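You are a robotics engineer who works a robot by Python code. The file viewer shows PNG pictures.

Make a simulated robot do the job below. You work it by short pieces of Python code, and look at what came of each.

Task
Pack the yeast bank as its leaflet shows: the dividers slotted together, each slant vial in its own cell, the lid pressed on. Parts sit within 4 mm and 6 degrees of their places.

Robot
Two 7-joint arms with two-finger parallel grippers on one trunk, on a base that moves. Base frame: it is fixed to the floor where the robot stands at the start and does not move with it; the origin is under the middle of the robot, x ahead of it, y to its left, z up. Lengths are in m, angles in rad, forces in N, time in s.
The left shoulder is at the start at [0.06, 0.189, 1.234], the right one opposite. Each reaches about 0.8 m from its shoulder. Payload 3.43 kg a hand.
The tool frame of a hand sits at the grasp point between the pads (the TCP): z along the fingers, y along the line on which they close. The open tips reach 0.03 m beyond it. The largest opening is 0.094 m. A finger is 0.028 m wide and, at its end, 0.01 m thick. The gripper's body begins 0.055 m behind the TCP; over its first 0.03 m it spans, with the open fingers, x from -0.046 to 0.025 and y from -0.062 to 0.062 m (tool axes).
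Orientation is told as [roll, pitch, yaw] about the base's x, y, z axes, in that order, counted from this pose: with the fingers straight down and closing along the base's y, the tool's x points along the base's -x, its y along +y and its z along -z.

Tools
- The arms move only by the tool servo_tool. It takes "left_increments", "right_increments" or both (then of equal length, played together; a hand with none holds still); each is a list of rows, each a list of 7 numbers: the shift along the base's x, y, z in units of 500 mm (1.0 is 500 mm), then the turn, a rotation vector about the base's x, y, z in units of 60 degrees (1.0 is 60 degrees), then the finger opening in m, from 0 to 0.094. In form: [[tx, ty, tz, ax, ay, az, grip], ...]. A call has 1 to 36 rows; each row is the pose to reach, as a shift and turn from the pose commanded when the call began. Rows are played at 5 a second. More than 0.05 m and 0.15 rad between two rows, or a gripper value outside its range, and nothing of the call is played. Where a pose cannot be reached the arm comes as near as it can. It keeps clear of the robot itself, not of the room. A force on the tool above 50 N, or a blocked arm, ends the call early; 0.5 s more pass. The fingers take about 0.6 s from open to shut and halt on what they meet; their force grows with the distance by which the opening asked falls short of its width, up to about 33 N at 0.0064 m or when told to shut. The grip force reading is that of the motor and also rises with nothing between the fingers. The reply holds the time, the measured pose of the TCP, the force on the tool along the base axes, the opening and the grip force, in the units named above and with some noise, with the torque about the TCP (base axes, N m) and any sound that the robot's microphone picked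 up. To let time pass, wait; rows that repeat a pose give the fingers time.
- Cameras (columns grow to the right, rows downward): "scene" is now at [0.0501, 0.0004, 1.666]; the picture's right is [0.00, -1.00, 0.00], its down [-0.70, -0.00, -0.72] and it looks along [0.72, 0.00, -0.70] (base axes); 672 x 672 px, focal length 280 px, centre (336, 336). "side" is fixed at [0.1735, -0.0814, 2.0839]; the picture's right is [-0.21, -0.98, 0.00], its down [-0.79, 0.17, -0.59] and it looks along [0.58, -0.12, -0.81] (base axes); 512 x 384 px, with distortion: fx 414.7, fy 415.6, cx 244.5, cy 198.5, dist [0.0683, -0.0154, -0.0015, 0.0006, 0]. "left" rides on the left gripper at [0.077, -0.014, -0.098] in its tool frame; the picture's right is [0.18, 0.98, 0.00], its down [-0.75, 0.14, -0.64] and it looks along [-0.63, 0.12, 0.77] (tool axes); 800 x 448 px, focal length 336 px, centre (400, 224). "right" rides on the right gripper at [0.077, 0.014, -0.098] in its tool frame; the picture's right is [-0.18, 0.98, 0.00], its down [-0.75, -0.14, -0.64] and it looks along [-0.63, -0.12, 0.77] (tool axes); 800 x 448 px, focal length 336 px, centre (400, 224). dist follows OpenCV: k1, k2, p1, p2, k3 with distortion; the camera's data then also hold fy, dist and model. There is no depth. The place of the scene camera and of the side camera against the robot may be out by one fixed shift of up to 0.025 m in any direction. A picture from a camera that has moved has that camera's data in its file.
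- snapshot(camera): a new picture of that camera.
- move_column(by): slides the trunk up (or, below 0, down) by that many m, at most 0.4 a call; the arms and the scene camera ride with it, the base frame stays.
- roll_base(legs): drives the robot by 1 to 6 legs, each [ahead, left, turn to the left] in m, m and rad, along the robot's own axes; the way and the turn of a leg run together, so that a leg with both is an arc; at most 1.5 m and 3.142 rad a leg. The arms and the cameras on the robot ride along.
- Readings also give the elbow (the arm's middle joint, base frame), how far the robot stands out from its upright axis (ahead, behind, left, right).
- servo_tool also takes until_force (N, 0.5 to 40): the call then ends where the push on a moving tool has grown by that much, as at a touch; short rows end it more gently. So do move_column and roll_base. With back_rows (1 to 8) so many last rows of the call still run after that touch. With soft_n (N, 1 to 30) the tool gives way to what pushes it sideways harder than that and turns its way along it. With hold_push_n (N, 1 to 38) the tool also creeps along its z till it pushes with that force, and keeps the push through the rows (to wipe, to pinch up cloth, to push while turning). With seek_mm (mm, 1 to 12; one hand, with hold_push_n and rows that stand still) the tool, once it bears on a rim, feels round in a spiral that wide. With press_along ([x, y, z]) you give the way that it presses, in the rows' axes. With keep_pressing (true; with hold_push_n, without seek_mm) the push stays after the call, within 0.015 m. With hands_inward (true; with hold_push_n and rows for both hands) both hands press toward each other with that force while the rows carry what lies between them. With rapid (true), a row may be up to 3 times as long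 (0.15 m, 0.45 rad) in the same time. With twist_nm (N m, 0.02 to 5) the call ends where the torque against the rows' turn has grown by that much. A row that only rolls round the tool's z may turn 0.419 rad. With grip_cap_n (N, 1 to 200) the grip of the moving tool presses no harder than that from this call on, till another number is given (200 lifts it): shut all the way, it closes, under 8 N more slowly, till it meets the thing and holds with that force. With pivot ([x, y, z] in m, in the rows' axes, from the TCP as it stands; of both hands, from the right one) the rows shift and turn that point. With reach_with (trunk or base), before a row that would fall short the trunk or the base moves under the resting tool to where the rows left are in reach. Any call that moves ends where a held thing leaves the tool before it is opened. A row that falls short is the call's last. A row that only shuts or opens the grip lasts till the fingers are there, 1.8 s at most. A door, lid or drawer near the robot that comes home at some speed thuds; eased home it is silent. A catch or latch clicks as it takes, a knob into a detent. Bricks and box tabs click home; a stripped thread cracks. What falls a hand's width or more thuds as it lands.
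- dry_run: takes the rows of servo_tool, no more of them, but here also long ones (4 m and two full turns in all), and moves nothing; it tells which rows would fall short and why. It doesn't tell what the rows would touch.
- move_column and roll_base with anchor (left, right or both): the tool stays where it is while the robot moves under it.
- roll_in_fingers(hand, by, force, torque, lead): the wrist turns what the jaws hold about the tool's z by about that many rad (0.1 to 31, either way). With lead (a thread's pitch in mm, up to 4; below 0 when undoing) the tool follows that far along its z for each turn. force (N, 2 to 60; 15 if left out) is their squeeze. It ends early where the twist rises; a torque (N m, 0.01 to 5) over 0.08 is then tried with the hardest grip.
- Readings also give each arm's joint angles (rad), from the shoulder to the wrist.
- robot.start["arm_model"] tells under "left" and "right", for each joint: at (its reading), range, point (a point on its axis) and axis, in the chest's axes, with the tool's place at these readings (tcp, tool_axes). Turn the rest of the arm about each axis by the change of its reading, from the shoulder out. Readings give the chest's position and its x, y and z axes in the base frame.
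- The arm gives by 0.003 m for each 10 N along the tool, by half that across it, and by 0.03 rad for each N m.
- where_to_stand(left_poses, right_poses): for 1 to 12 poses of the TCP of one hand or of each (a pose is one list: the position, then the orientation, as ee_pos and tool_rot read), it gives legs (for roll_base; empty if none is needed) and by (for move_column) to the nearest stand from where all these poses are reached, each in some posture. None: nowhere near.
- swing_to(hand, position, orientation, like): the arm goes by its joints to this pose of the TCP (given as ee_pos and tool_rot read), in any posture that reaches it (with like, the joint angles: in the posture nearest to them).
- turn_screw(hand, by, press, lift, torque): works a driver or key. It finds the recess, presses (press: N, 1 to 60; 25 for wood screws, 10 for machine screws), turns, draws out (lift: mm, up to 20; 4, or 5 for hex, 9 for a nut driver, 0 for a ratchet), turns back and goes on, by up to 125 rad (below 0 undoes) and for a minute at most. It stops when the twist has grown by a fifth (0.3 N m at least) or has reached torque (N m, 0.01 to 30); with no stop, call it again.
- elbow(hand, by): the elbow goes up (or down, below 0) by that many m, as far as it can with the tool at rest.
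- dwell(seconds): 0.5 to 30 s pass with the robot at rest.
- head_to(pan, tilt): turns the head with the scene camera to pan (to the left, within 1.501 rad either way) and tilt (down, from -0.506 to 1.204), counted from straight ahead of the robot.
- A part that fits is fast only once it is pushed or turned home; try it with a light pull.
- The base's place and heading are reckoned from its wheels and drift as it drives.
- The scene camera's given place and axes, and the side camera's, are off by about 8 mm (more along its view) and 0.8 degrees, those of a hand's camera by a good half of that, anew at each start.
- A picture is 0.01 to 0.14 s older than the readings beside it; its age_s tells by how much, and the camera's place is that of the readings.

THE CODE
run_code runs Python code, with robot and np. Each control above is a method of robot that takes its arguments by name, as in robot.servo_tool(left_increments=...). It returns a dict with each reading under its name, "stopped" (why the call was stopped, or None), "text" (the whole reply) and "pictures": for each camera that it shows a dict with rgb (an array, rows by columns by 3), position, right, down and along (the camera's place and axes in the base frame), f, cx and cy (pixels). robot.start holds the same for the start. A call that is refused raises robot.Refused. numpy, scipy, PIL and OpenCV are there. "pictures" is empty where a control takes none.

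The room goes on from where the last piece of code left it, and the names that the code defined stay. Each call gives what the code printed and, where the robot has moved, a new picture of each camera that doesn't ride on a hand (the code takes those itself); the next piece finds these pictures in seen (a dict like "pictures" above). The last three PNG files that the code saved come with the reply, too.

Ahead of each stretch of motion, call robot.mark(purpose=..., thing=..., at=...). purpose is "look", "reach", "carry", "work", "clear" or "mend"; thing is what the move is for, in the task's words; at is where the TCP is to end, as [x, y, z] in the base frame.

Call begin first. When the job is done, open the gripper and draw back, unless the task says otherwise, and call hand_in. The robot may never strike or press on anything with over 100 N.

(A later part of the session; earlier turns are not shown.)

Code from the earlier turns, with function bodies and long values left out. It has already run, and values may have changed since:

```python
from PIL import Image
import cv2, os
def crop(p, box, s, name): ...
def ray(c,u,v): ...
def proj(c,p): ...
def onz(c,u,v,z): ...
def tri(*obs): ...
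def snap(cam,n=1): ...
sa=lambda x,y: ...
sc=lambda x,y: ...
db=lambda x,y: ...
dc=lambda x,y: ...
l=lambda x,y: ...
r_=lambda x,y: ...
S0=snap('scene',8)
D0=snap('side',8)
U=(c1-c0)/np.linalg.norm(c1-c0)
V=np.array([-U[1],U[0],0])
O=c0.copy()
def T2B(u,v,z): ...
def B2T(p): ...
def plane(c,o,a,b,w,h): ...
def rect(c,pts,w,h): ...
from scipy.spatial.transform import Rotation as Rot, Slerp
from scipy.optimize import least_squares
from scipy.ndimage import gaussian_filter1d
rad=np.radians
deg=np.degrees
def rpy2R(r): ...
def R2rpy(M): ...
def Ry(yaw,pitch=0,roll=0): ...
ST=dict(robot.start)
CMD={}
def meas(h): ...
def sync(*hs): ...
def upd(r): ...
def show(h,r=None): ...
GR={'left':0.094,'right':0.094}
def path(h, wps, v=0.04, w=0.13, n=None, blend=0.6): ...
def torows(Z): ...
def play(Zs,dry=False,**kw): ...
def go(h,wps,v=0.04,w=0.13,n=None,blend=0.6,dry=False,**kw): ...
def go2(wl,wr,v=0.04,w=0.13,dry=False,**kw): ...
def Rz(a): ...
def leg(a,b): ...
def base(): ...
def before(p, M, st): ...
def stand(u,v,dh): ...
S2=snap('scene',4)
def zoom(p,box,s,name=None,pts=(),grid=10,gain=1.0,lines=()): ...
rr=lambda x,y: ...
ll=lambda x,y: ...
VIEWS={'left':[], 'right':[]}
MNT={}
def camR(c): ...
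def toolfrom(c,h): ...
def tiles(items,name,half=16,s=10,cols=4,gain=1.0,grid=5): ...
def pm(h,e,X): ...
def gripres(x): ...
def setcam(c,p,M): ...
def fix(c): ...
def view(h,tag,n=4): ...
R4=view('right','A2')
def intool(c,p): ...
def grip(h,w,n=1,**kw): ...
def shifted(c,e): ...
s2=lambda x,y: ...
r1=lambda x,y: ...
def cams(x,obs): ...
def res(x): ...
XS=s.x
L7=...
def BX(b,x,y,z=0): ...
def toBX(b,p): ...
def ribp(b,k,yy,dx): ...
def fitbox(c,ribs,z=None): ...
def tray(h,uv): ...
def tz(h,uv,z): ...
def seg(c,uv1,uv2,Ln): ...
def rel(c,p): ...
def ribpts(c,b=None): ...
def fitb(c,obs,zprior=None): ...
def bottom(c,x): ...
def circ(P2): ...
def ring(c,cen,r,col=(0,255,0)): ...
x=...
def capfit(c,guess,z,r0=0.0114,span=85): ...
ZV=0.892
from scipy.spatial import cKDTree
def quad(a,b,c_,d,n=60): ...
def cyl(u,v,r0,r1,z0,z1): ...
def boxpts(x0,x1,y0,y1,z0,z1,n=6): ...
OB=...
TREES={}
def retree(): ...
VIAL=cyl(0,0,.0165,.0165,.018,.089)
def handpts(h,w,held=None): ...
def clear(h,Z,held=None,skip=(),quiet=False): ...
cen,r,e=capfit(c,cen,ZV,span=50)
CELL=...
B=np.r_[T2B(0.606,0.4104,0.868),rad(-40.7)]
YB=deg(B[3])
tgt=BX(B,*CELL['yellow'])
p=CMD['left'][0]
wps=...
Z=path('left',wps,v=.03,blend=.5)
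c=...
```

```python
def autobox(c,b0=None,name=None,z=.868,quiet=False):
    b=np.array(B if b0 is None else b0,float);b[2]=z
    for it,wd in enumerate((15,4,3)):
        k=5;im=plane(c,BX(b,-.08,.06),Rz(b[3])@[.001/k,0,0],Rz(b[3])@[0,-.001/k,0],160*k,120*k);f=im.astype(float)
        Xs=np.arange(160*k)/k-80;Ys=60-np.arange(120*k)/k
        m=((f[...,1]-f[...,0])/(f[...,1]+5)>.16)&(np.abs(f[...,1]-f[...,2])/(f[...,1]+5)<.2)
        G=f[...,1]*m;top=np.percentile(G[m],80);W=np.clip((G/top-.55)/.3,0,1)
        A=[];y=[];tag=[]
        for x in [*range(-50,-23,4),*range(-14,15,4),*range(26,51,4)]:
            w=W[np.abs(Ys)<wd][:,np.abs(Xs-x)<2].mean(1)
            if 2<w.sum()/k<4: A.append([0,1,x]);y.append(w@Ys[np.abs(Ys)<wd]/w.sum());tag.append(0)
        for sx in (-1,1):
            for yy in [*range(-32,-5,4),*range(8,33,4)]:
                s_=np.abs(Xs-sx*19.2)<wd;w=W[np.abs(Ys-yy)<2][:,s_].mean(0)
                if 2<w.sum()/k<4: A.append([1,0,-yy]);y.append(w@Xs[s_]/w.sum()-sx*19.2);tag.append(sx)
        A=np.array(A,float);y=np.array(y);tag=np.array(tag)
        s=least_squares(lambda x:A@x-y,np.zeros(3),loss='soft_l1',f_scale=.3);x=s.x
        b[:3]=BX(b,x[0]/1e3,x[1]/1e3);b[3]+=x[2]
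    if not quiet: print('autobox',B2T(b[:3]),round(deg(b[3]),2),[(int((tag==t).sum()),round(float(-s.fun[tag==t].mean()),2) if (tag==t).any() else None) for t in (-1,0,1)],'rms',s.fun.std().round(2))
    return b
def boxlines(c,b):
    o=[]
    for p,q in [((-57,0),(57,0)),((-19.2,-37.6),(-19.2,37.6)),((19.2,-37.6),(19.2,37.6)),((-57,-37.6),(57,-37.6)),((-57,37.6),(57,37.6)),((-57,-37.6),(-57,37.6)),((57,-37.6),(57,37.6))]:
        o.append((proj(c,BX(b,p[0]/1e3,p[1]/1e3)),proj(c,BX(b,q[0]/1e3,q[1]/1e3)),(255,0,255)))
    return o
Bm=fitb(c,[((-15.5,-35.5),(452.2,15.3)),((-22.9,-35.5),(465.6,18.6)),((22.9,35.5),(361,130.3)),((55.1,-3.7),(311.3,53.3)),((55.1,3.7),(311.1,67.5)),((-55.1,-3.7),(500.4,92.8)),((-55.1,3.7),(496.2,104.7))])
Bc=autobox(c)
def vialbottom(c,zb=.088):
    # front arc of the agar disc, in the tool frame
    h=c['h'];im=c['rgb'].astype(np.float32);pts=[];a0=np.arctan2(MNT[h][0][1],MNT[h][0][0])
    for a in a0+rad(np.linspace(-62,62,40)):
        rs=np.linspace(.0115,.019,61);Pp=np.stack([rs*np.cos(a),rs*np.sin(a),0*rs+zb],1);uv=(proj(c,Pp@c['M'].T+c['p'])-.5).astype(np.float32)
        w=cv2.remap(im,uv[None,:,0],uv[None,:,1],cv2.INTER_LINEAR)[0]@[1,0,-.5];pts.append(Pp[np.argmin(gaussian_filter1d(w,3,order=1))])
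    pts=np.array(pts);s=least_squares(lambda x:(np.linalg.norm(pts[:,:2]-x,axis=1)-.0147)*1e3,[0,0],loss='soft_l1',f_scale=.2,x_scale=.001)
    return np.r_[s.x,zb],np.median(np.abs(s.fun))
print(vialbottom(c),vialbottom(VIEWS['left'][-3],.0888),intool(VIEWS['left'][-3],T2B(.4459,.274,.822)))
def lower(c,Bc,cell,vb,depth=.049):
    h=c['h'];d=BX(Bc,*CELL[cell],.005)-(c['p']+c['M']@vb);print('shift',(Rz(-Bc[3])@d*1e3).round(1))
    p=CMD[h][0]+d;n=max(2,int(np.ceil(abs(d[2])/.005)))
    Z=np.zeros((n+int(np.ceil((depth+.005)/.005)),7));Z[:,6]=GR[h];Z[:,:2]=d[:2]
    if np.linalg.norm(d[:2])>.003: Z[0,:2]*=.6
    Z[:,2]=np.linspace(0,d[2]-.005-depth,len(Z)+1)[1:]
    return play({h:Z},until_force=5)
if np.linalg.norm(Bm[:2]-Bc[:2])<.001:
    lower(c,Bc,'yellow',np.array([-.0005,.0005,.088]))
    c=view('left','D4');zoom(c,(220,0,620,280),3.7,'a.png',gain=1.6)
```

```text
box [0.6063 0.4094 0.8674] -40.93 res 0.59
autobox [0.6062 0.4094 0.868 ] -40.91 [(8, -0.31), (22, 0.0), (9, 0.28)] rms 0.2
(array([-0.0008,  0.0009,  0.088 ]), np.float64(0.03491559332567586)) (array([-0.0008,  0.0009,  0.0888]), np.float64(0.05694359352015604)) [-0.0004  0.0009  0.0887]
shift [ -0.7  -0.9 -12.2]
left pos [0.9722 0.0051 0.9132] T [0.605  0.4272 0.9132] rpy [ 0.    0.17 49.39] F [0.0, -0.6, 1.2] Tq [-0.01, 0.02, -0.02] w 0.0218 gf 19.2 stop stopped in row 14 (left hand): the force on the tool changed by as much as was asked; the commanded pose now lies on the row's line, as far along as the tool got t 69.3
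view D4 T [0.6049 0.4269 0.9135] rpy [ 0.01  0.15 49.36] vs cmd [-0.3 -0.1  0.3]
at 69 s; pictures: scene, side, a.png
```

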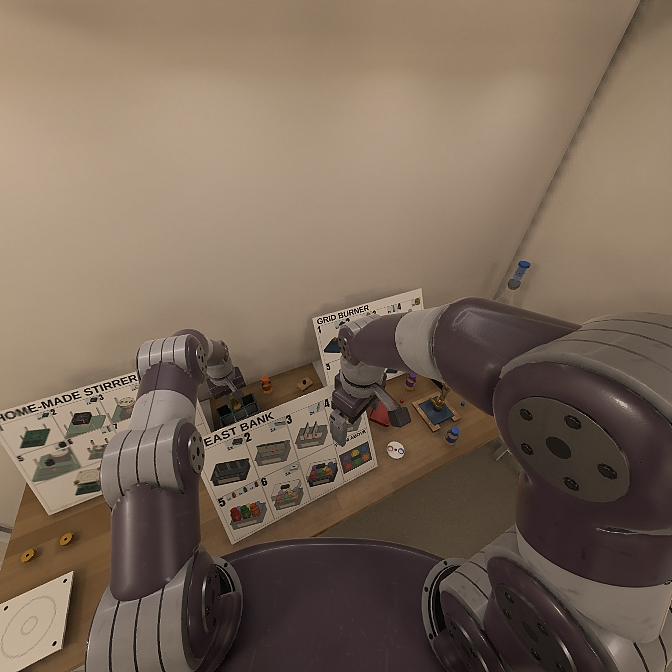

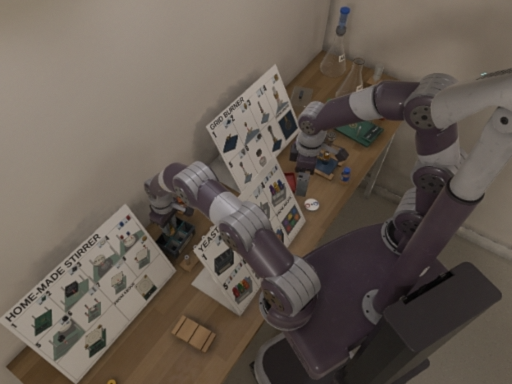

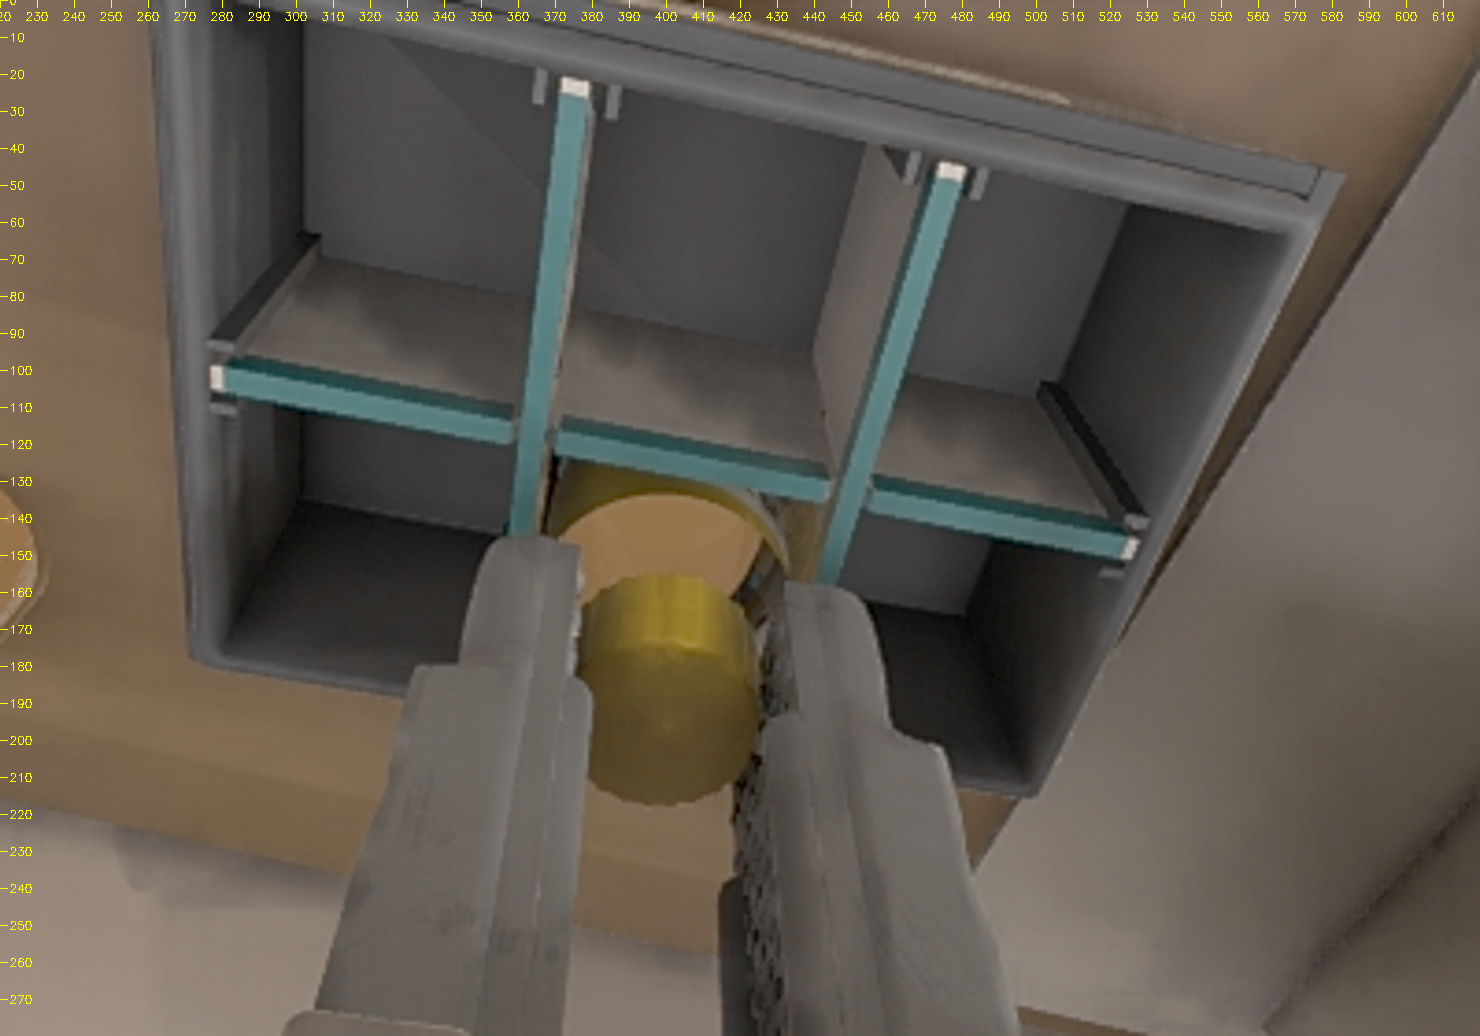

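```python
Bc=autobox(c);B=np.r_[T2B(0.606,0.410,0.868),rad(-40.85)];YB=deg(B[3])
robot.mark(purpose='clear',thing='yellow slant vial',at=list(map(float,T2B(0.38,0.15,1.15))))
grip('left',0.036)
DS=shifted(D0,XS[6:]);SS0=shifted(S0,XS[:6]);SS2=shifted(S2,XS[:6])
for n,obs in {'burner top':[sa(682,372),dc(365,607)],'flask top':[sa(774,209),dc(491,275)],'flask2 top':[sa(736,79),dc(428,45)],'post fl':[sa(767,392),dc(495,574)],'post fr':[sa(811,358),dc(556,515)],'post br':[sa(738,325),dc(460,462)],'lid handle':[sa(571,311),dc(231,424)],'fan':[sa(620,408),dc(306,612)]}.items():
    p,e=tri(*cams(XS,obs));print(n,B2T(p),e)
print('flask base',B2T(onz(DS,*dc(447,438)[1:],.835)),B2T(onz(DS,*dc(385,432)[1:],.835)),B2T(onz(DS,*dc(373,302)[1:],.835)))
print('purple',B2T(onz(*rr(1401,621),ZV)),B2T(capfit(R4,T2B(1.185,.277,0),ZV)[0]))
for n,q in (('blue',db(868,160)),('purple',db(667,55)),('green',dc(360,452)),('red',dc(578,430)),('yellow',db(174,632)),('orange',db(198,277))): print(n,B2T(onz(DS,*q[1:],ZV)))
V_={v['tag']:v for v in VIEWS['left']}
e0,e1=T2B(.514,.345,.82),T2B(.514,.491,1.082)
def ln3(c,a,b,n=20,col=(0,255,0)):
    q=proj(c,np.linspace(a,b,n));return [(q[i],q[i+1],col) for i in range(0,n-1,2)]
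ims=[zoom(V_[t],(0,0,800,448),1.1,grid=50,lines=ln3(V_[t],e0,e1)) for t in ('B3','C3','D3','D0')]
Image.fromarray(np.vstack([np.hstack(ims[:2]),np.hstack(ims[2:])])).save('a.png')
for uv in [(343,180),(330,180),(461,197),(476,202),(352,147),(456,164)]:
    o,d=tray('left',uv);print(uv,[((o+d*(x-o[0])/d[0])*1e3).round(1) for x in (.014,.007,0)])
```

```text
autobox [0.6063 0.4086 0.868 ] -40.86 [(7, -0.25), (22, -0.0), (7, 0.25)] rms 0.16
left pos [0.9727 0.0057 0.9149] T [0.6049 0.428  0.9149] rpy [ 0.    0.29 49.39] F [-0.2, -0.3, -0.3] Tq [0.0, 0.0, -0.04] w 0.0353 gf 0.0 stop None t 69.8
burner top [1.2184 0.1602 0.9749] [0.0005, 0.0005]
flask top [1.6063 0.2504 1.0249] [0.0008, 0.0008]
flask2 top [1.7578 0.4139 1.1174] [0.0016, 0.0016]
post fl [1.4011 0.1114 0.8925] [0.0008, 0.0008]
post fr [1.4674 0.0941 0.9218] [0.0016, 0.0016]
post br [1.4886 0.1989 0.9169] [0.0026, 0.0026]
lid handle [1.5091 0.4421 0.8328] [0.0006, 0.0006]
fan [1.3139 0.2486 0.8401] [0.0012, 0.0012]
flask base [1.6095 0.2517 0.835 ] [1.5831 0.3069 0.835 ] [1.7602 0.415  0.835 ]
purple [1.1819 0.2686 0.892 ] [1.1819 0.2696 0.892 ]
blue [1.1709 0.0533 0.892 ]
purple [1.1804 0.2763 0.892 ]
green [1.4782 0.2894 0.892 ]
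red [1.6212 0.1333 0.892 ]
yellow [0.44   0.2765 0.892 ]
orange [0.709  0.4806 0.892 ]
(343, 180) [array([ 14. , -21.7,   1.7]), array([  7. , -22.5,  12.3]), array([  0. , -23.4,  22.8])]
(330, 180) [array([ 14. , -25.9,   0.5]), array([  7. , -27.2,  10.9]), array([  0. , -28.5,  21.3])]
(461, 197) [array([14. , 20.4,  2.9]), array([ 7. , 24. , 13.6]), array([ 0. , 27.7, 24.3])]
(476, 202) [array([14. , 25.7,  1.3]), array([ 7. , 30. , 11.8]), array([ 0. , 34.2, 22.3])]
(352, 147) [array([ 14. , -21.4,  26. ]), array([  7. , -22.2,  39.2]), array([  0. , -23.1,  52.4])]
(456, 164) [array([14. , 21.5, 26.8]), array([ 7. , 25.4, 40.1]), array([ 0. , 29.2, 53.3])]
at 70 s; pictures: scene, side, a.png
```

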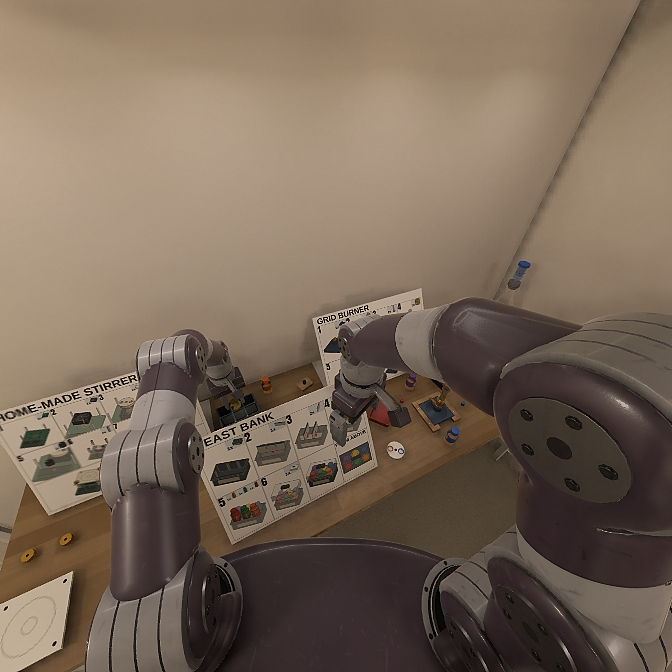

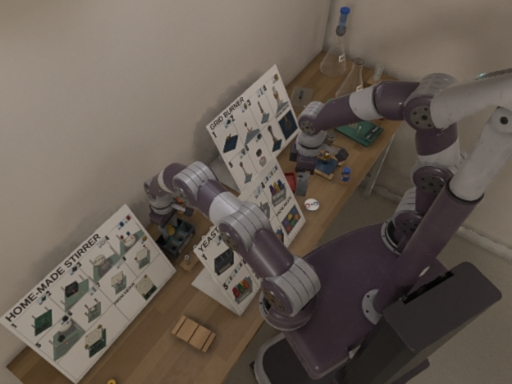

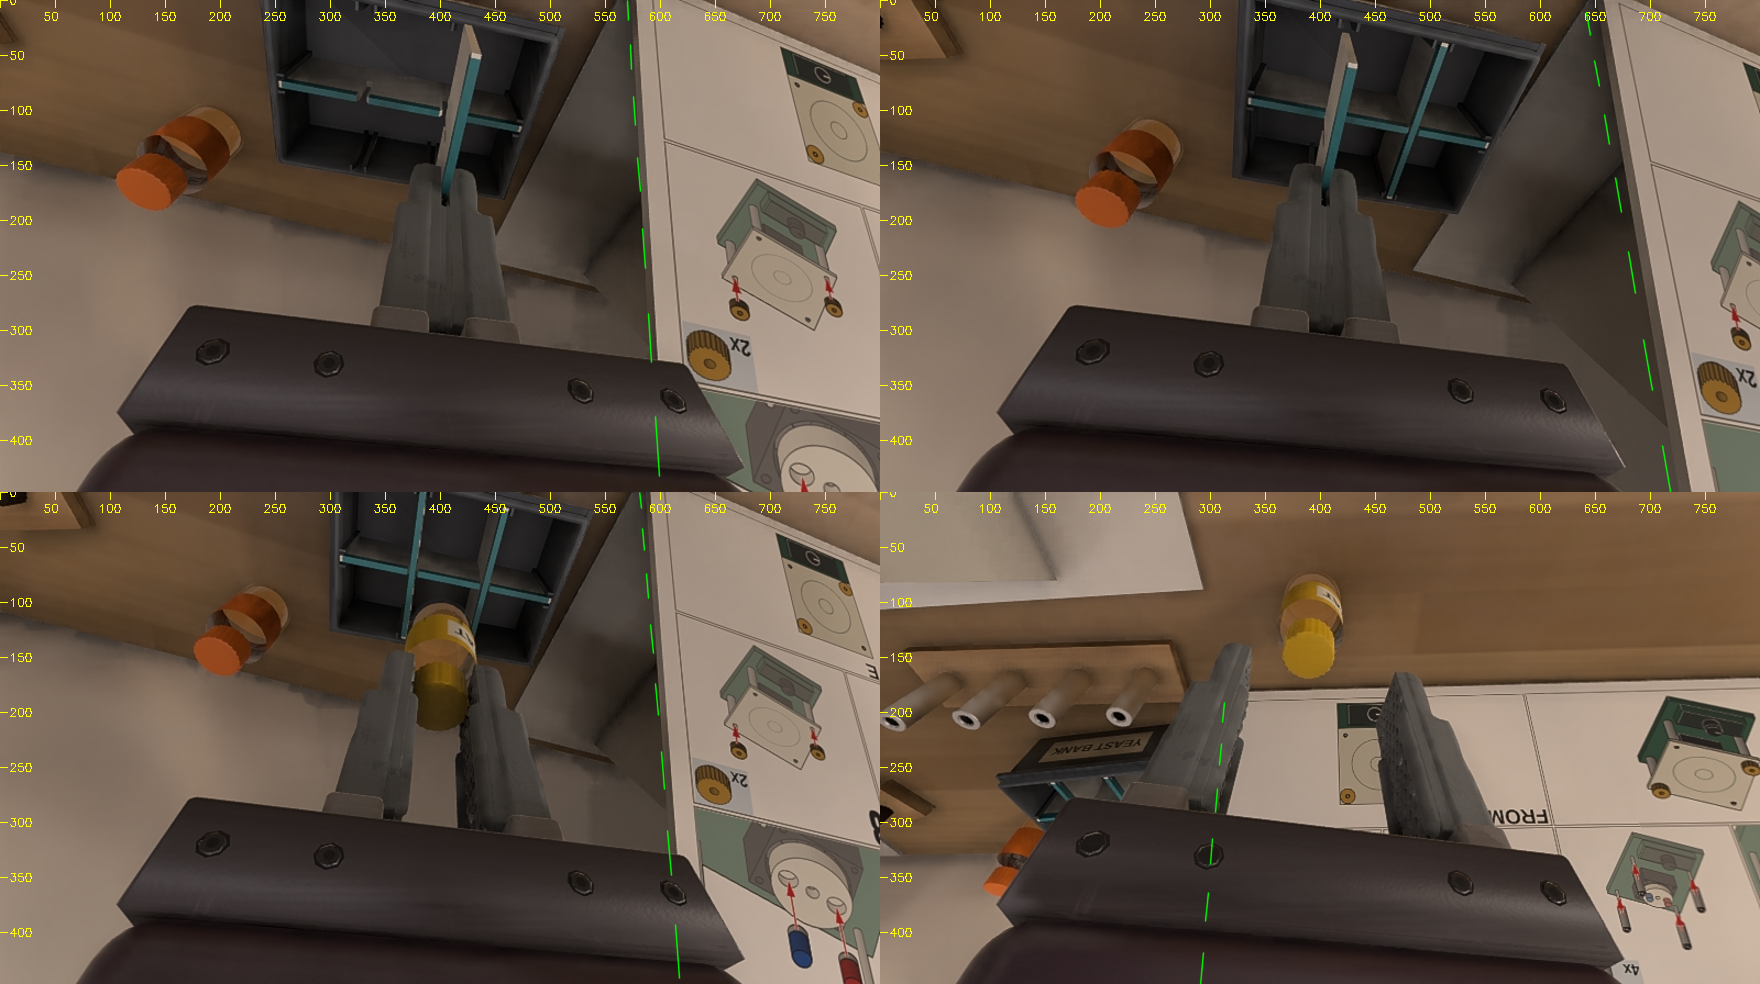

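```python
VP={'purple':T2B(1.182,.270,ZV),'blue':T2B(1.174,.050,ZV),'green':T2B(1.481,.285,ZV),'red':T2B(1.624,.130,ZV)}
for t in ('B3','C3','D3'): print(B2T(capfit(V_[t],T2B(.714,.479,0),ZV)[0]),capfit(V_[t],T2B(.714,.479,0),ZV)[1:])
VP['orange']=capfit(V_['C3'],T2B(.714,.479,0),ZV)[0]
for k,p in VP.items(): OB[k]=cyl(*B2T(p)[:2],.017,.012,.82,.892)
OB['stirrer']=quad((.08,.343,.82),(.511,.343,.82),(.511,.491,1.082),(.08,.491,1.082))
OB['burner']=cyl(1.218,.158,.02,.022,.82,.99)
OB['flask']=np.vstack([cyl(1.608,.25,.066,.022,.82,.97),cyl(1.608,.25,.022,.025,.97,1.03)])
OB['flask2']=np.vstack([cyl(1.76,.414,.066,.022,.82,.97),cyl(1.76,.414,.025,.025,.97,1.13)])
OB['posts']=np.vstack([cyl(u,v,.008,.008,.82,.925) for u in (1.385,1.485) for v in (.1,.2)])
OB['fan']=boxpts(1.27,1.355,.21,.29,.82,.85)
OB['spacers']=np.vstack([cyl(u,.315,.008,.008,.82,.875) for u in (.551,.596,.641,.686)])
OB['wallR']=quad((1.88,-.5,.82),(1.88,.54,.82),(1.88,.54,1.6),(1.88,-.5,1.6),100)
retree()
LEAN=-12
def vialtcp(top,M,depth=.0125): return np.array(top)-[0,0,depth]-M[:,2]*.0305
stC=stand(0.647,-0.094,5)
pr,Mr=before(T2B(1.21,0.245,1.13),Ry(122,LEAN),stC);print(B2T(pr))
p=CMD['left'][0]
wl=[(p+[0,0,.05],None,None),(T2B(0.59,0.39,1.06),None,None),(T2B(0.53,0.30,1.15),None,None),(T2B(0.39,0.16,1.15),None,None)]
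wr=[(T2B(1.1,0.0,1.17),Ry(78,-6),0.07),(pr,Mr,0.06)]
a=clear('left',path('left',wl));b=clear('right',path('right',wr))
r=go2(wl,wr,dry=True)
if min(a,b)>.018 and 'every row' in r['text']:
    r=go2(wl,wr)
    robot.mark(purpose='reach',thing='purple slant vial',at=list(map(float,vialtcp(VP['purple'],Ry(122,LEAN)))))
    if not r['stopped']:
        r=upd(robot.roll_base(legs=[leg(base(),stC)]));sync();print(r['stopped'],base(),stC);show('left');show('right');print(ST['right_joint angles'])
        c=view('right','E0');zoom(c,(0,0,800,448),2,'a.png',grid=50,lines=ring(c,VP['purple'],.0113))
```

```text
[0.7139 0.4744 0.892 ] (0.01123989959493143, np.float64(0.05377542887142605))
[0.7145 0.4754 0.892 ] (0.011368783619959829, np.float64(0.05126240475600372))
[0.7142 0.4755 0.892 ] (0.011385317745280527, np.float64(0.05048048338868096))
[ 1.3113 -0.2007  1.13  ]
clear left {'stirrer': (0.037, 2.5), 'wall': (0.061, 0), 'orange': (0.07, 0), 'yeast': (0.037, 11)}
clear right {}
dry {'left': 17, 'right': 17} right hand would fall short: row 13, 14, 15, 16, 17 (row 13: joint 6 at its end (1 is at the shoulder); short by 0.005 m and 0.0 rad; the last pose is in reach with the trunk moved by 0.1 m; with reach_with the robot looks for a place from which the rows are in reach)
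at 70 s; pictures: scene, side
```

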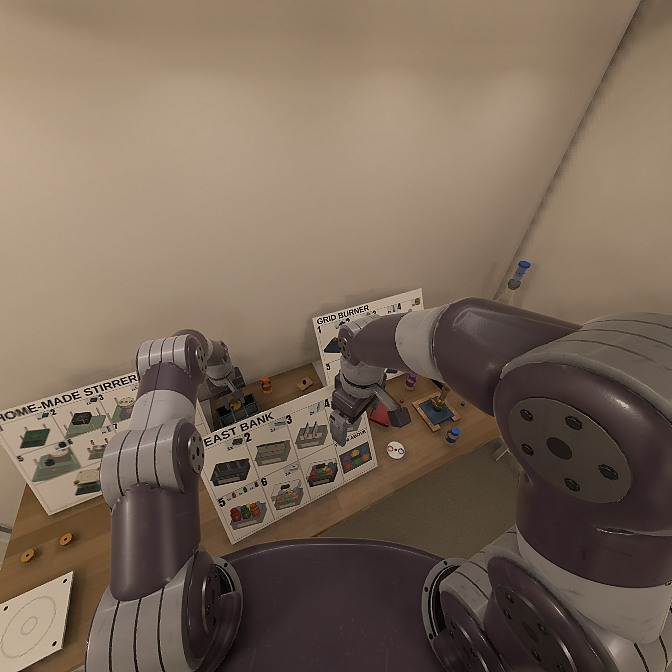

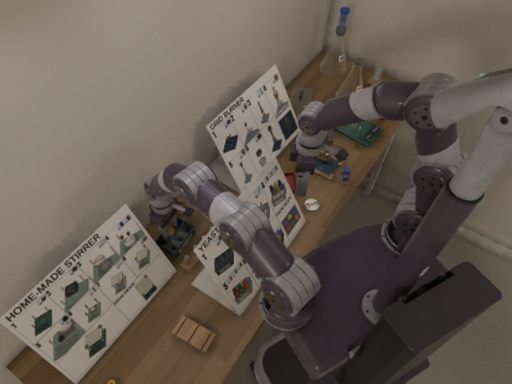

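```python
AM=robot.start['arm_model']
def fk(h,q):
    m=AM[h];M=np.eye(3);t=np.zeros(3);js=[]
    for i in range(7):
        pt=np.array(m['point'][i]);js.append(M@pt+t);Ri=Rot.from_rotvec(np.array(m['axis'][i])*(q[i]-m['at'][i])).as_matrix()
        t=t+M@(pt-Ri@pt);M=M@Ri
    return M@m['tcp']+t,M@np.array(m['tool_axes']).T,np.array(js)
def ik(h,p,M,st,zc):
    Q=Rz(st[2]);pc=Q.T@(np.array(p)-[st[0],st[1],zc]);Mc=Q.T@M;m=AM[h];rg=np.array(m['range']);s=1 if h=='left' else -1
    w=pc-Mc[:,2]*.205-m['point'][1];a=np.arctan2(w[1],w[0]);q0=np.array([s*a,.6,.2,1.7,0,.6,np.clip(s*((R2rpy(Mc)[2]-a+np.pi)%(2*np.pi)-np.pi),-2.9,2.9)]);q0=np.clip(q0,rg[:,0]+.05,rg[:,1]-.05)
    def f(q):
        t,R_,_=fk(h,q);mg=np.minimum(q-rg[:,0],rg[:,1]-q)
        return np.r_[(t-pc)*1000,Rot.from_matrix(R_@Mc.T).as_rotvec()*300,np.maximum(0,.3-mg)*2,(q[2]-.1)*.2]
    r=least_squares(f,q0,bounds=(rg[:,0],rg[:,1]),max_nfev=60);q=r.x
    return q,np.linalg.norm(r.fun[:6]),np.minimum(q-rg[:,0],rg[:,1]-q).min(),np.linalg.norm(w)
def report(h,poses,st,zc):
    for n,(p,M) in poses.items():
        q,e,mg,d=ik(h,p,M,st,zc);print('  %-12s'%n,q.round(2),'err %.1f margin %.2f dist %.3f'%(e,mg,d))
Mp=Ry(YB+180,LEAN)
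poses={'pre':(T2B(1.19,0.24,1.08),Ry(122,LEAN)),'purple':(vialtcp(VP['purple'],Ry(122,LEAN)),Ry(122,LEAN)),'lift':(T2B(1.1,.32,1.03),Ry(130,LEAN)),'gap':(T2B(.92,.34,1.04),Ry(135,LEAN)),'gap2':(T2B(.7,.39,1.02),Mp),
'pcell':(vialtcp(BX(B,*CELL['purple'],.027),Mp),Mp),'bcell':(BX(B,*CELL['blue'],.045),Ry(139)),'orange':(VP['orange']+[0,0,.018],Ry(139)),'blue':(VP['blue']+[0,0,.018],Ry(90)),'bluehi':(T2B(1.08,.2,1.06),Ry(110))}
for zc in (1.232,1.30):
    print(zc);report('right',poses,stC,zc)
```

```text
1.232
  pre          [ 1.1   0.87 -0.21  1.66  0.17  0.96 -2.49] err 6.5 margin 0.00 dist 0.476
  purple       [ 1.05  1.26 -0.13  1.42  0.22  0.74 -2.51] err 0.0 margin 0.22 dist 0.503
  lift         [ 0.83  0.92 -0.15  1.69  0.22  0.83 -2.42] err 0.0 margin 0.13 dist 0.460
  gap          [ 0.44  0.62  0.1   1.91  0.34  0.62 -2.24] err 0.0 margin 0.34 dist 0.385
  gap2         [-0.12  0.74  0.1   1.73  0.39  0.58 -1.79] err 0.0 margin 0.38 dist 0.423
  pcell        [-0.36  1.17  0.1   1.22  0.35  0.61 -1.51] err 0.0 margin 0.35 dist 0.513
  bcell        [-0.31  1.14  0.1   1.29  0.    0.62 -1.28] err 0.0 margin 0.34 dist 0.503
  orange       [-0.14  1.25 -0.02  1.24  0.    0.68 -1.44] err 0.0 margin 0.28 dist 0.522
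  blue         [ 1.46  0.92  0.12  1.97 -0.01  0.13 -2.18] err 0.0 margin 0.58 dist 0.370
  bluehi       [ 0.94  0.44  0.12  2.12 -0.    0.46 -2.01] err 0.0 margin 0.45 dist 0.334
1.3
  pre          [ 1.1   1.   -0.15  1.61  0.19  0.85 -2.52] err 0.0 margin 0.11 dist 0.474
  purple       [ 1.05  1.43 -0.08  1.25  0.23  0.7  -2.53] err 0.0 margin 0.26 dist 0.524
  lift         [ 0.83  1.05 -0.08  1.62  0.25  0.71 -2.46] err 0.0 margin 0.25 dist 0.465
  gap          [ 0.44  0.8   0.1   1.89  0.44  0.47 -2.36] err 0.0 margin 0.49 dist 0.389
  gap2         [-0.12  0.92  0.1   1.7   0.49  0.46 -1.91] err 0.0 margin 0.50 dist 0.431
  pcell        [-0.36  1.36  0.1   1.07  0.38  0.56 -1.54] err 0.0 margin 0.40 dist 0.533
  bcell        [-0.31  1.33  0.1   1.15  0.    0.56 -1.28] err 0.0 margin 0.39 dist 0.523
  orange       [-0.14  1.38  0.1   1.01  0.    0.65 -1.44] err 0.0 margin 0.31 dist 0.541
  blue         [ 1.46  1.14  0.11  1.85 -0.04  0.04 -2.15] err 0.0 margin 0.56 dist 0.397
  bluehi       [ 0.94  0.65  0.11  2.12 -0.    0.26 -2.01] err 0.0 margin 0.44 dist 0.335
at 70 s; pictures: none, as the robot has not moved
```

```python
pr,Mr=before(T2B(1.11,0.17,1.11),Ry(122,LEAN),stC);print(B2T(pr))
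wr=[(pr,Mr,0.06)]
a=clear('left',path('left',wl));b=clear('right',path('right',wr))
r=go2(wl,wr,dry=True)
if min(a,b)>.018 and 'every row' in r['text']:
    r=go2(wl,wr)
    robot.mark(purpose='reach',thing='purple slant vial',at=list(map(float,vialtcp(VP['purple'],Ry(122,LEAN)))))
    if not r['stopped']:
        r=upd(robot.roll_base(legs=[leg(base(),stC)]));sync();print(r['stopped'],base(),stC);show('left');show('right');print(ST['right_joint angles'])
        c=view('right','E0');zoom(c,(0,0,800,448),2,'a.png',grid=50,lines=ln3(c,T2B(.935,.081,.82),T2B(.935,.232,1.082))+ln3(c,T2B(.905,.34,.82),T2B(1.2,.34,.82)))
```

```text
[ 1.1871 -0.2143  1.11  ]
clear left {'stirrer': (0.037, 2.5), 'wall': (0.061, 0), 'orange': (0.07, 0), 'yeast': (0.037, 11)}
clear right {}
dry {'left': 15, 'right': 15} every row is in reach
left pos [ 0.6295 -0.0195  1.1526] T [0.3881 0.1608 1.1526] rpy [ 0.    0.17 49.39] F [-0.2, -0.1, 0.0] Tq [-0.01, 0.02, 0.01] w 0.0353 gf 0.0 stop None t 74.0
right pos [ 0.9039 -0.8578  1.11  ] T [ 1.1867 -0.2138  1.11  ] rpy [  0.   -11.8   91.27] F [-0.5, 1.3, 0.0] Tq [0.02, 0.0, 0.01] w 0.0596 gf 0.0 stop None t 74.0
None [ 0.6295 -0.3758  0.844 ] [ 0.6214 -0.3827  0.8421]
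left pos [0.471  0.0458 1.1531] T [0.2319 0.0901 1.1531] rpy [ 0.06 -0.11 80.21] F [-0.3, 0.0, 0.9] Tq [0.04, 0.0, 0.0] w 0.0353 gf 0.0 stop None t 76.0
right pos [ 1.1364 -0.5358  1.1116] T [1.1114 0.1762 1.1116] rpy [ -0.06 -11.86 122.1 ] F [-0.5, -0.8, 0.4] Tq [0.03, -0.01, -0.01] w 0.0596 gf 0.1 stop None t 76.0
[1.148, 0.325, 0.255, 1.859, 0.175, 0.869, -2.559]
view E0 T [1.1107 0.1763 1.1115] rpy [ -0.05 -11.86 122.08] vs cmd [-0.4  0.6 -0.1]
at 76 s; pictures: scene, side, a.png
```

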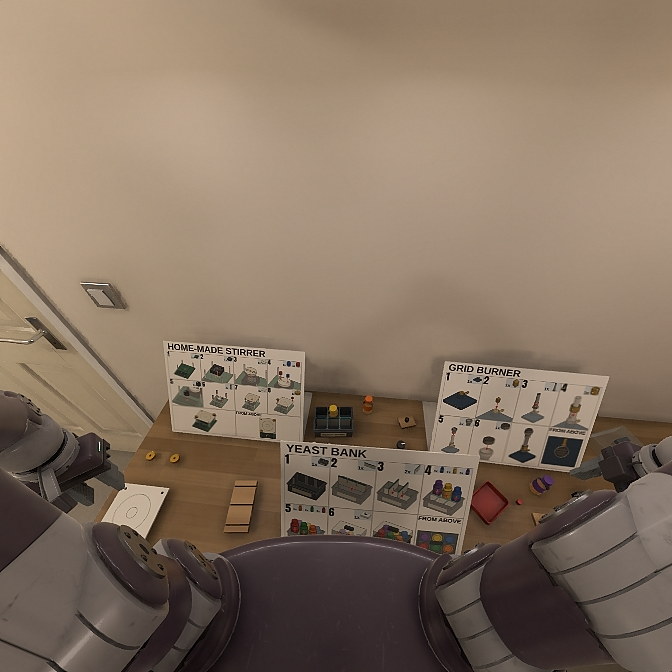

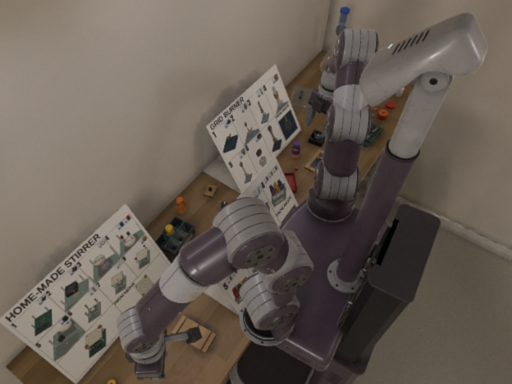

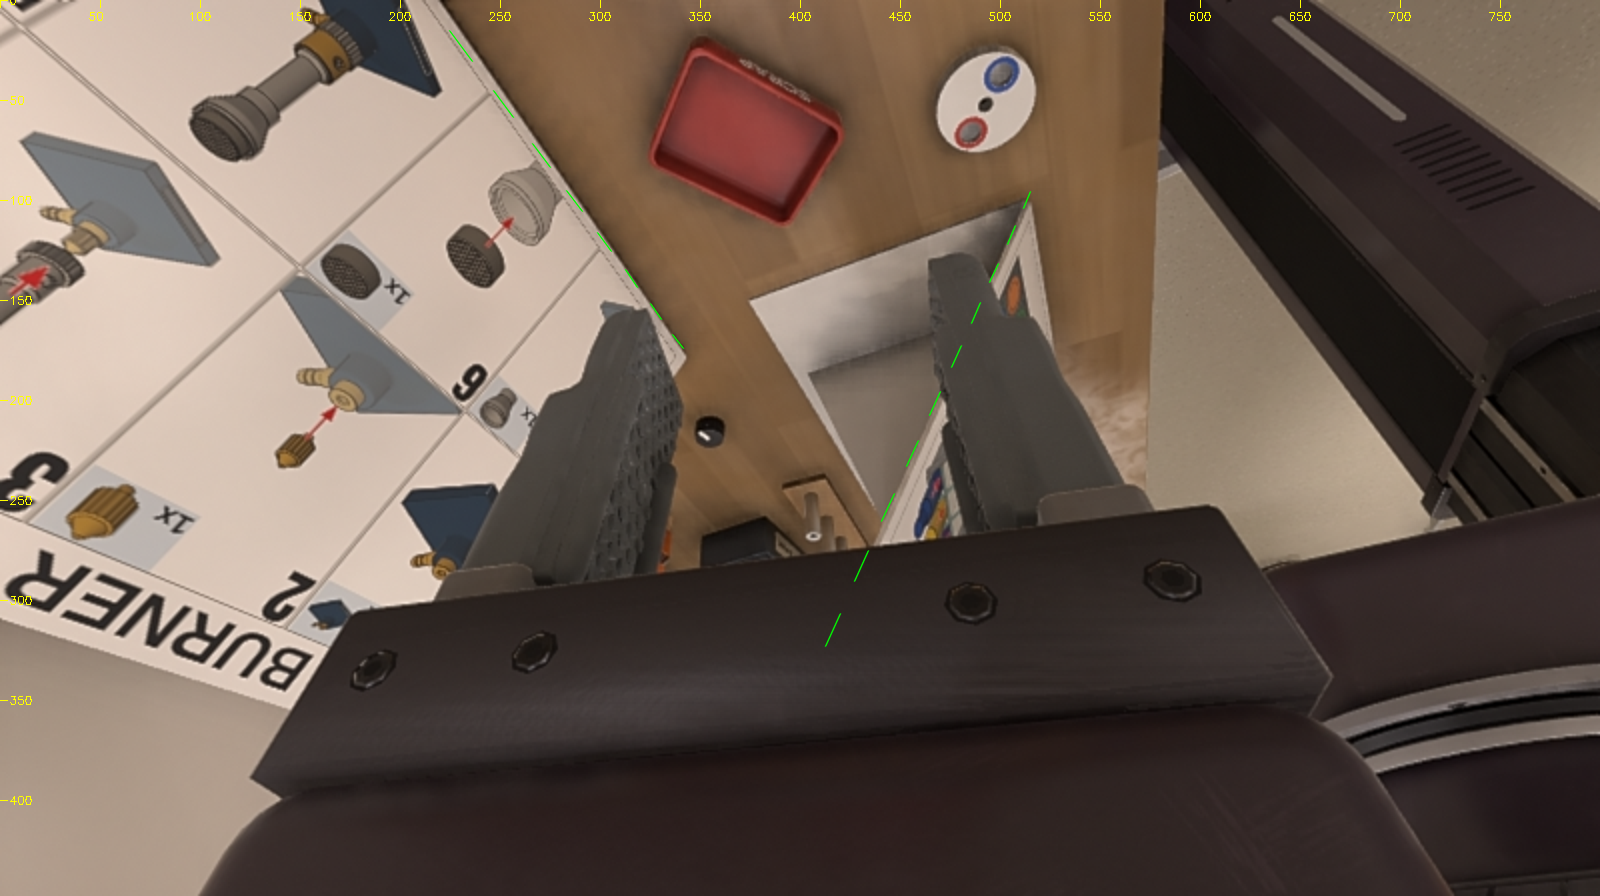

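```python
S3=shifted(snap('scene',4),XS[:6])
print(B2T(onz(S3,548,479,ZV)),B2T(onz(S3,369,397.5,ZV)))
Mg=Ry(128,LEAN);g=vialtcp(VP['purple'],Mg)
wps=[(g+[0,0,.12],Mg,None),(g+[0,0,.04],None,0.05)]
Z=path('right',wps,v=.03);r=play({'right':Z},dry=True)
if clear('right',Z,skip=('purple',))>.02 and 'every row' in r['text']:
    play({'right':Z});c=view('right','E1')
    cen,rr_,e=capfit(c,VP['purple'],ZV);print(B2T(cen),rr_,e)
    zoom(c,(300,70,500,270),6,'a.png',lines=ring(c,cen,rr_)+ring(c,cen-[0,0,.07],.0165))
```

```text
[1.1773 0.2796 0.892 ] [0.708  0.4855 0.892 ]
dry {'right': 10} every row is in reach
clear right {'burner': (0.037, 10), 'burnerleaf': (0.079, 10)}
right pos [ 1.2556 -0.528   0.9479] T [1.1874 0.2684 0.9479] rpy [  0.17 -12.03 128.06] F [-0.8, -0.2, -0.5] Tq [0.03, 0.02, 0.01] w 0.0499 gf 0.2 stop None t 79.0
view E1 T [1.188  0.2682 0.9483] rpy [  0.16 -12.05 128.08] vs cmd [-1.1 -0.6 -1. ]
[1.184  0.2754 0.892 ] 0.011356020023345688 0.04974522886207807
at 79 s; pictures: scene, side, a.png
```

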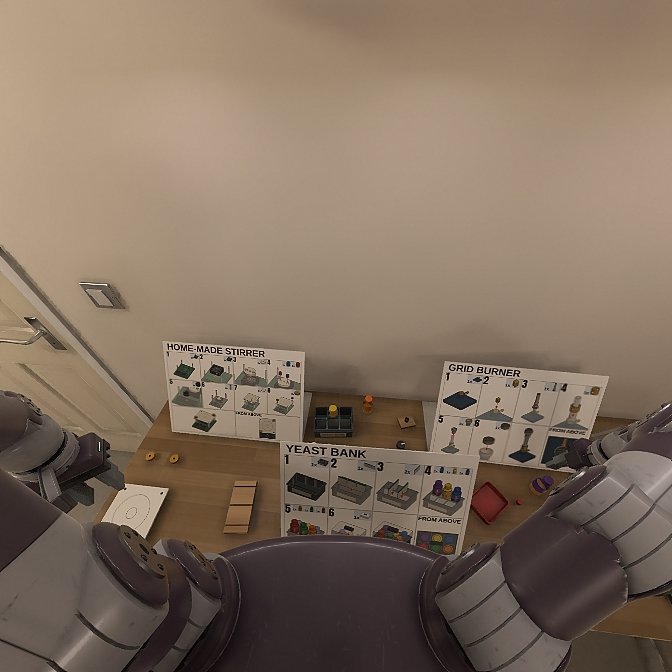

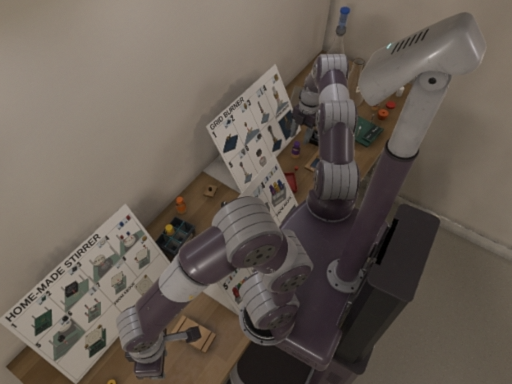

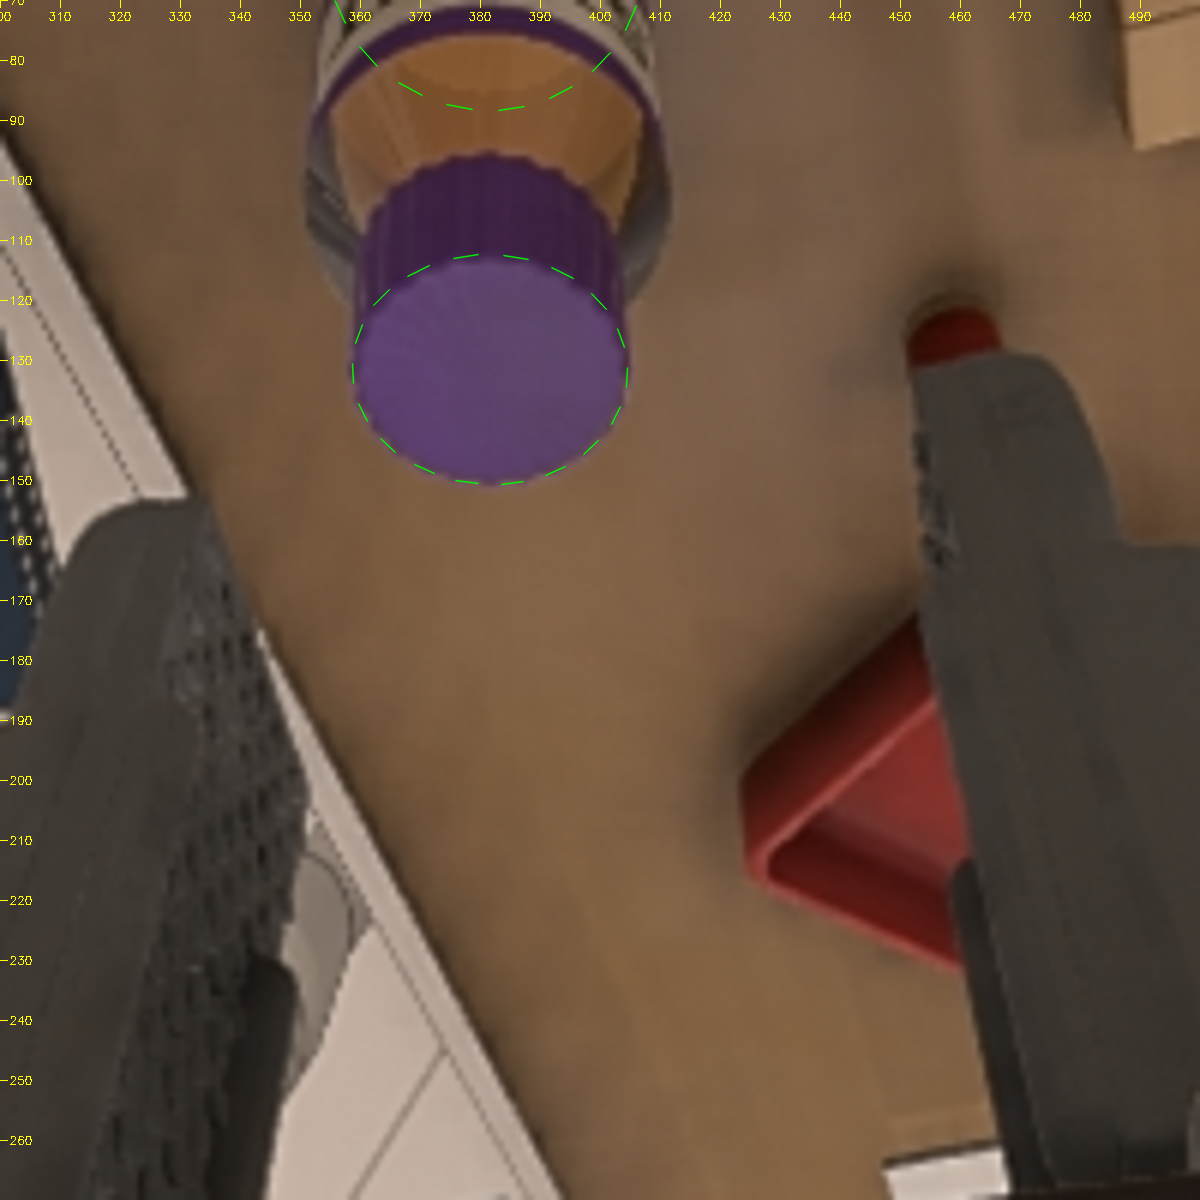

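```python
HELD={}
def pickvial(c,cen):
    h=c['h'];g=vialtcp(cen,c['M'])
    go(h,[(rel(c,g+[0,0,.022]),None,None),(rel(c,g),None,0.038)],v=.015);c=view(h,'pick')
    cen,r,e=capfit(c,cen,ZV);off=vialtcp(cen,c['M'])-c['p'];print('cap',B2T(cen),round(r*1e3,2),round(e,2),'off',(c['M'].T@off*1e3).round(1))
    if np.linalg.norm(off)>.003 or e>.3: 
        zoom(c,(310,50,490,240),5,'b.png',lines=ring(c,cen,r)+ring(c,cen-[0,0,.07],.0165));return False
    grip(h,0,grip_cap_n=20);c2=view(h,'held')
    top=intool(c,cen);ax=c['M'].T@[0,0,-1.];top[1]*=.3
    HELD.update(top=top,ax=ax,M=CMD[h][1]);HELD['vb']=top+ax*.07
    A=Rot.align_vectors([ax],[[0,0,1]])[0].as_matrix();HELD['A']=A;HELD['pts']=cyl(0,0,.0165,.0165,0,.071)@A.T+top
    HELD['ref']=arcoff(c,intool(c,cen)+ax*.07);print('arc before',HELD['ref'],'after',arcoff(c2,HELD['vb']))
    zoom(c2,(310,50,490,240),4,'b.png',lines=heldrings(c2));return .019<ST[h+'_gripper_width']<.025
def heldrings(c): return ring(c,c['p']+c['M']@HELD['top'],.0113)+ring(c,c['p']+c['M']@HELD['vb'],.0165)
def arcoff(c,vb):
    h=c['h'];im=c['rgb'].astype(np.float32);pts=[];A=HELD['A'];cp=A.T@(MNT[h][0]-vb);a0=np.arctan2(cp[1],cp[0])
    for a in a0+rad(np.linspace(-62,62,40)):
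        rs=np.linspace(.0115,.019,61);Pp=np.stack([rs*np.cos(a),rs*np.sin(a),0*rs],1);uv=(proj(c,(Pp@A.T+vb)@c['M'].T+c['p'])-.5).astype(np.float32)
        w=cv2.remap(im,uv[None,:,0],uv[None,:,1],cv2.INTER_LINEAR)[0]@[1,0,-.5];pts.append(Pp[np.argmin(gaussian_filter1d(w,3,order=1))])
    pts=np.array(pts);s=least_squares(lambda x:(np.linalg.norm(pts[:,:2]-x,axis=1)-.0147)*1e3,[0,0],loss='soft_l1',f_scale=.2,x_scale=.001)
    return np.r_[s.x*1e3,np.median(np.abs(s.fun))]
ok=pickvial(c,cen);print(ok)
def over(cell,M,h=.018): return BX(B,*CELL[cell],h)-M@HELD['vb']
Mp=Ry(YB+180,LEAN);t=over('purple',Mp);p=CMD['right'][0]
wps=[(p+[0,0,.04],None,None),(T2B(1.08,.315,1.01),None,None),(T2B(.9,.335,1.02),None,None),(T2B(.70,.39,1.02),Mp,None),(t+[0,0,.03],None,None),(t,None,None)]
Z=path('right',wps,v=.04,blend=.5);clear('right',Z,HELD['pts'],skip=('purple',));clear('right',path('right',wps+[(t-[0,0,.062],None,None)]),HELD['pts'],skip=('purple',));go('right',wps+[(t-[0,0,.062],None,None)],dry=True)
```

```text
right pos [ 1.2651 -0.5243  0.9111] T [1.1913 0.2778 0.9111] rpy [  0.34 -11.75 127.94] F [0.9, -0.5, -0.6] Tq [-0.01, 0.02, 0.06] w 0.0376 gf 0.0 stop None t 80.4
view pick T [1.1913 0.2776 0.9109] rpy [  0.39 -11.77 127.91] vs cmd [1.4 0.5 0.6]
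cap [1.1858 0.2753 0.892 ] 11.1 0.05 off [1.2 2.6 1.4]
False
Traceback (most recent call last):
  File "code45", line 25, in <module>
    Mp=Ry(YB+180,LEAN);t=over('purple',Mp);p=CMD['right'][0]
                         ~~~~^^^^^^^^^^^^^
  File "code45", line 24, in over
    def over(cell,M,h=.018): return BX(B,*CELL[cell],h)-M@HELD['vb']
                                                          ~~~~^^^^^^
KeyError: 'vb'
at 80 s; pictures: scene, side, b.png
```

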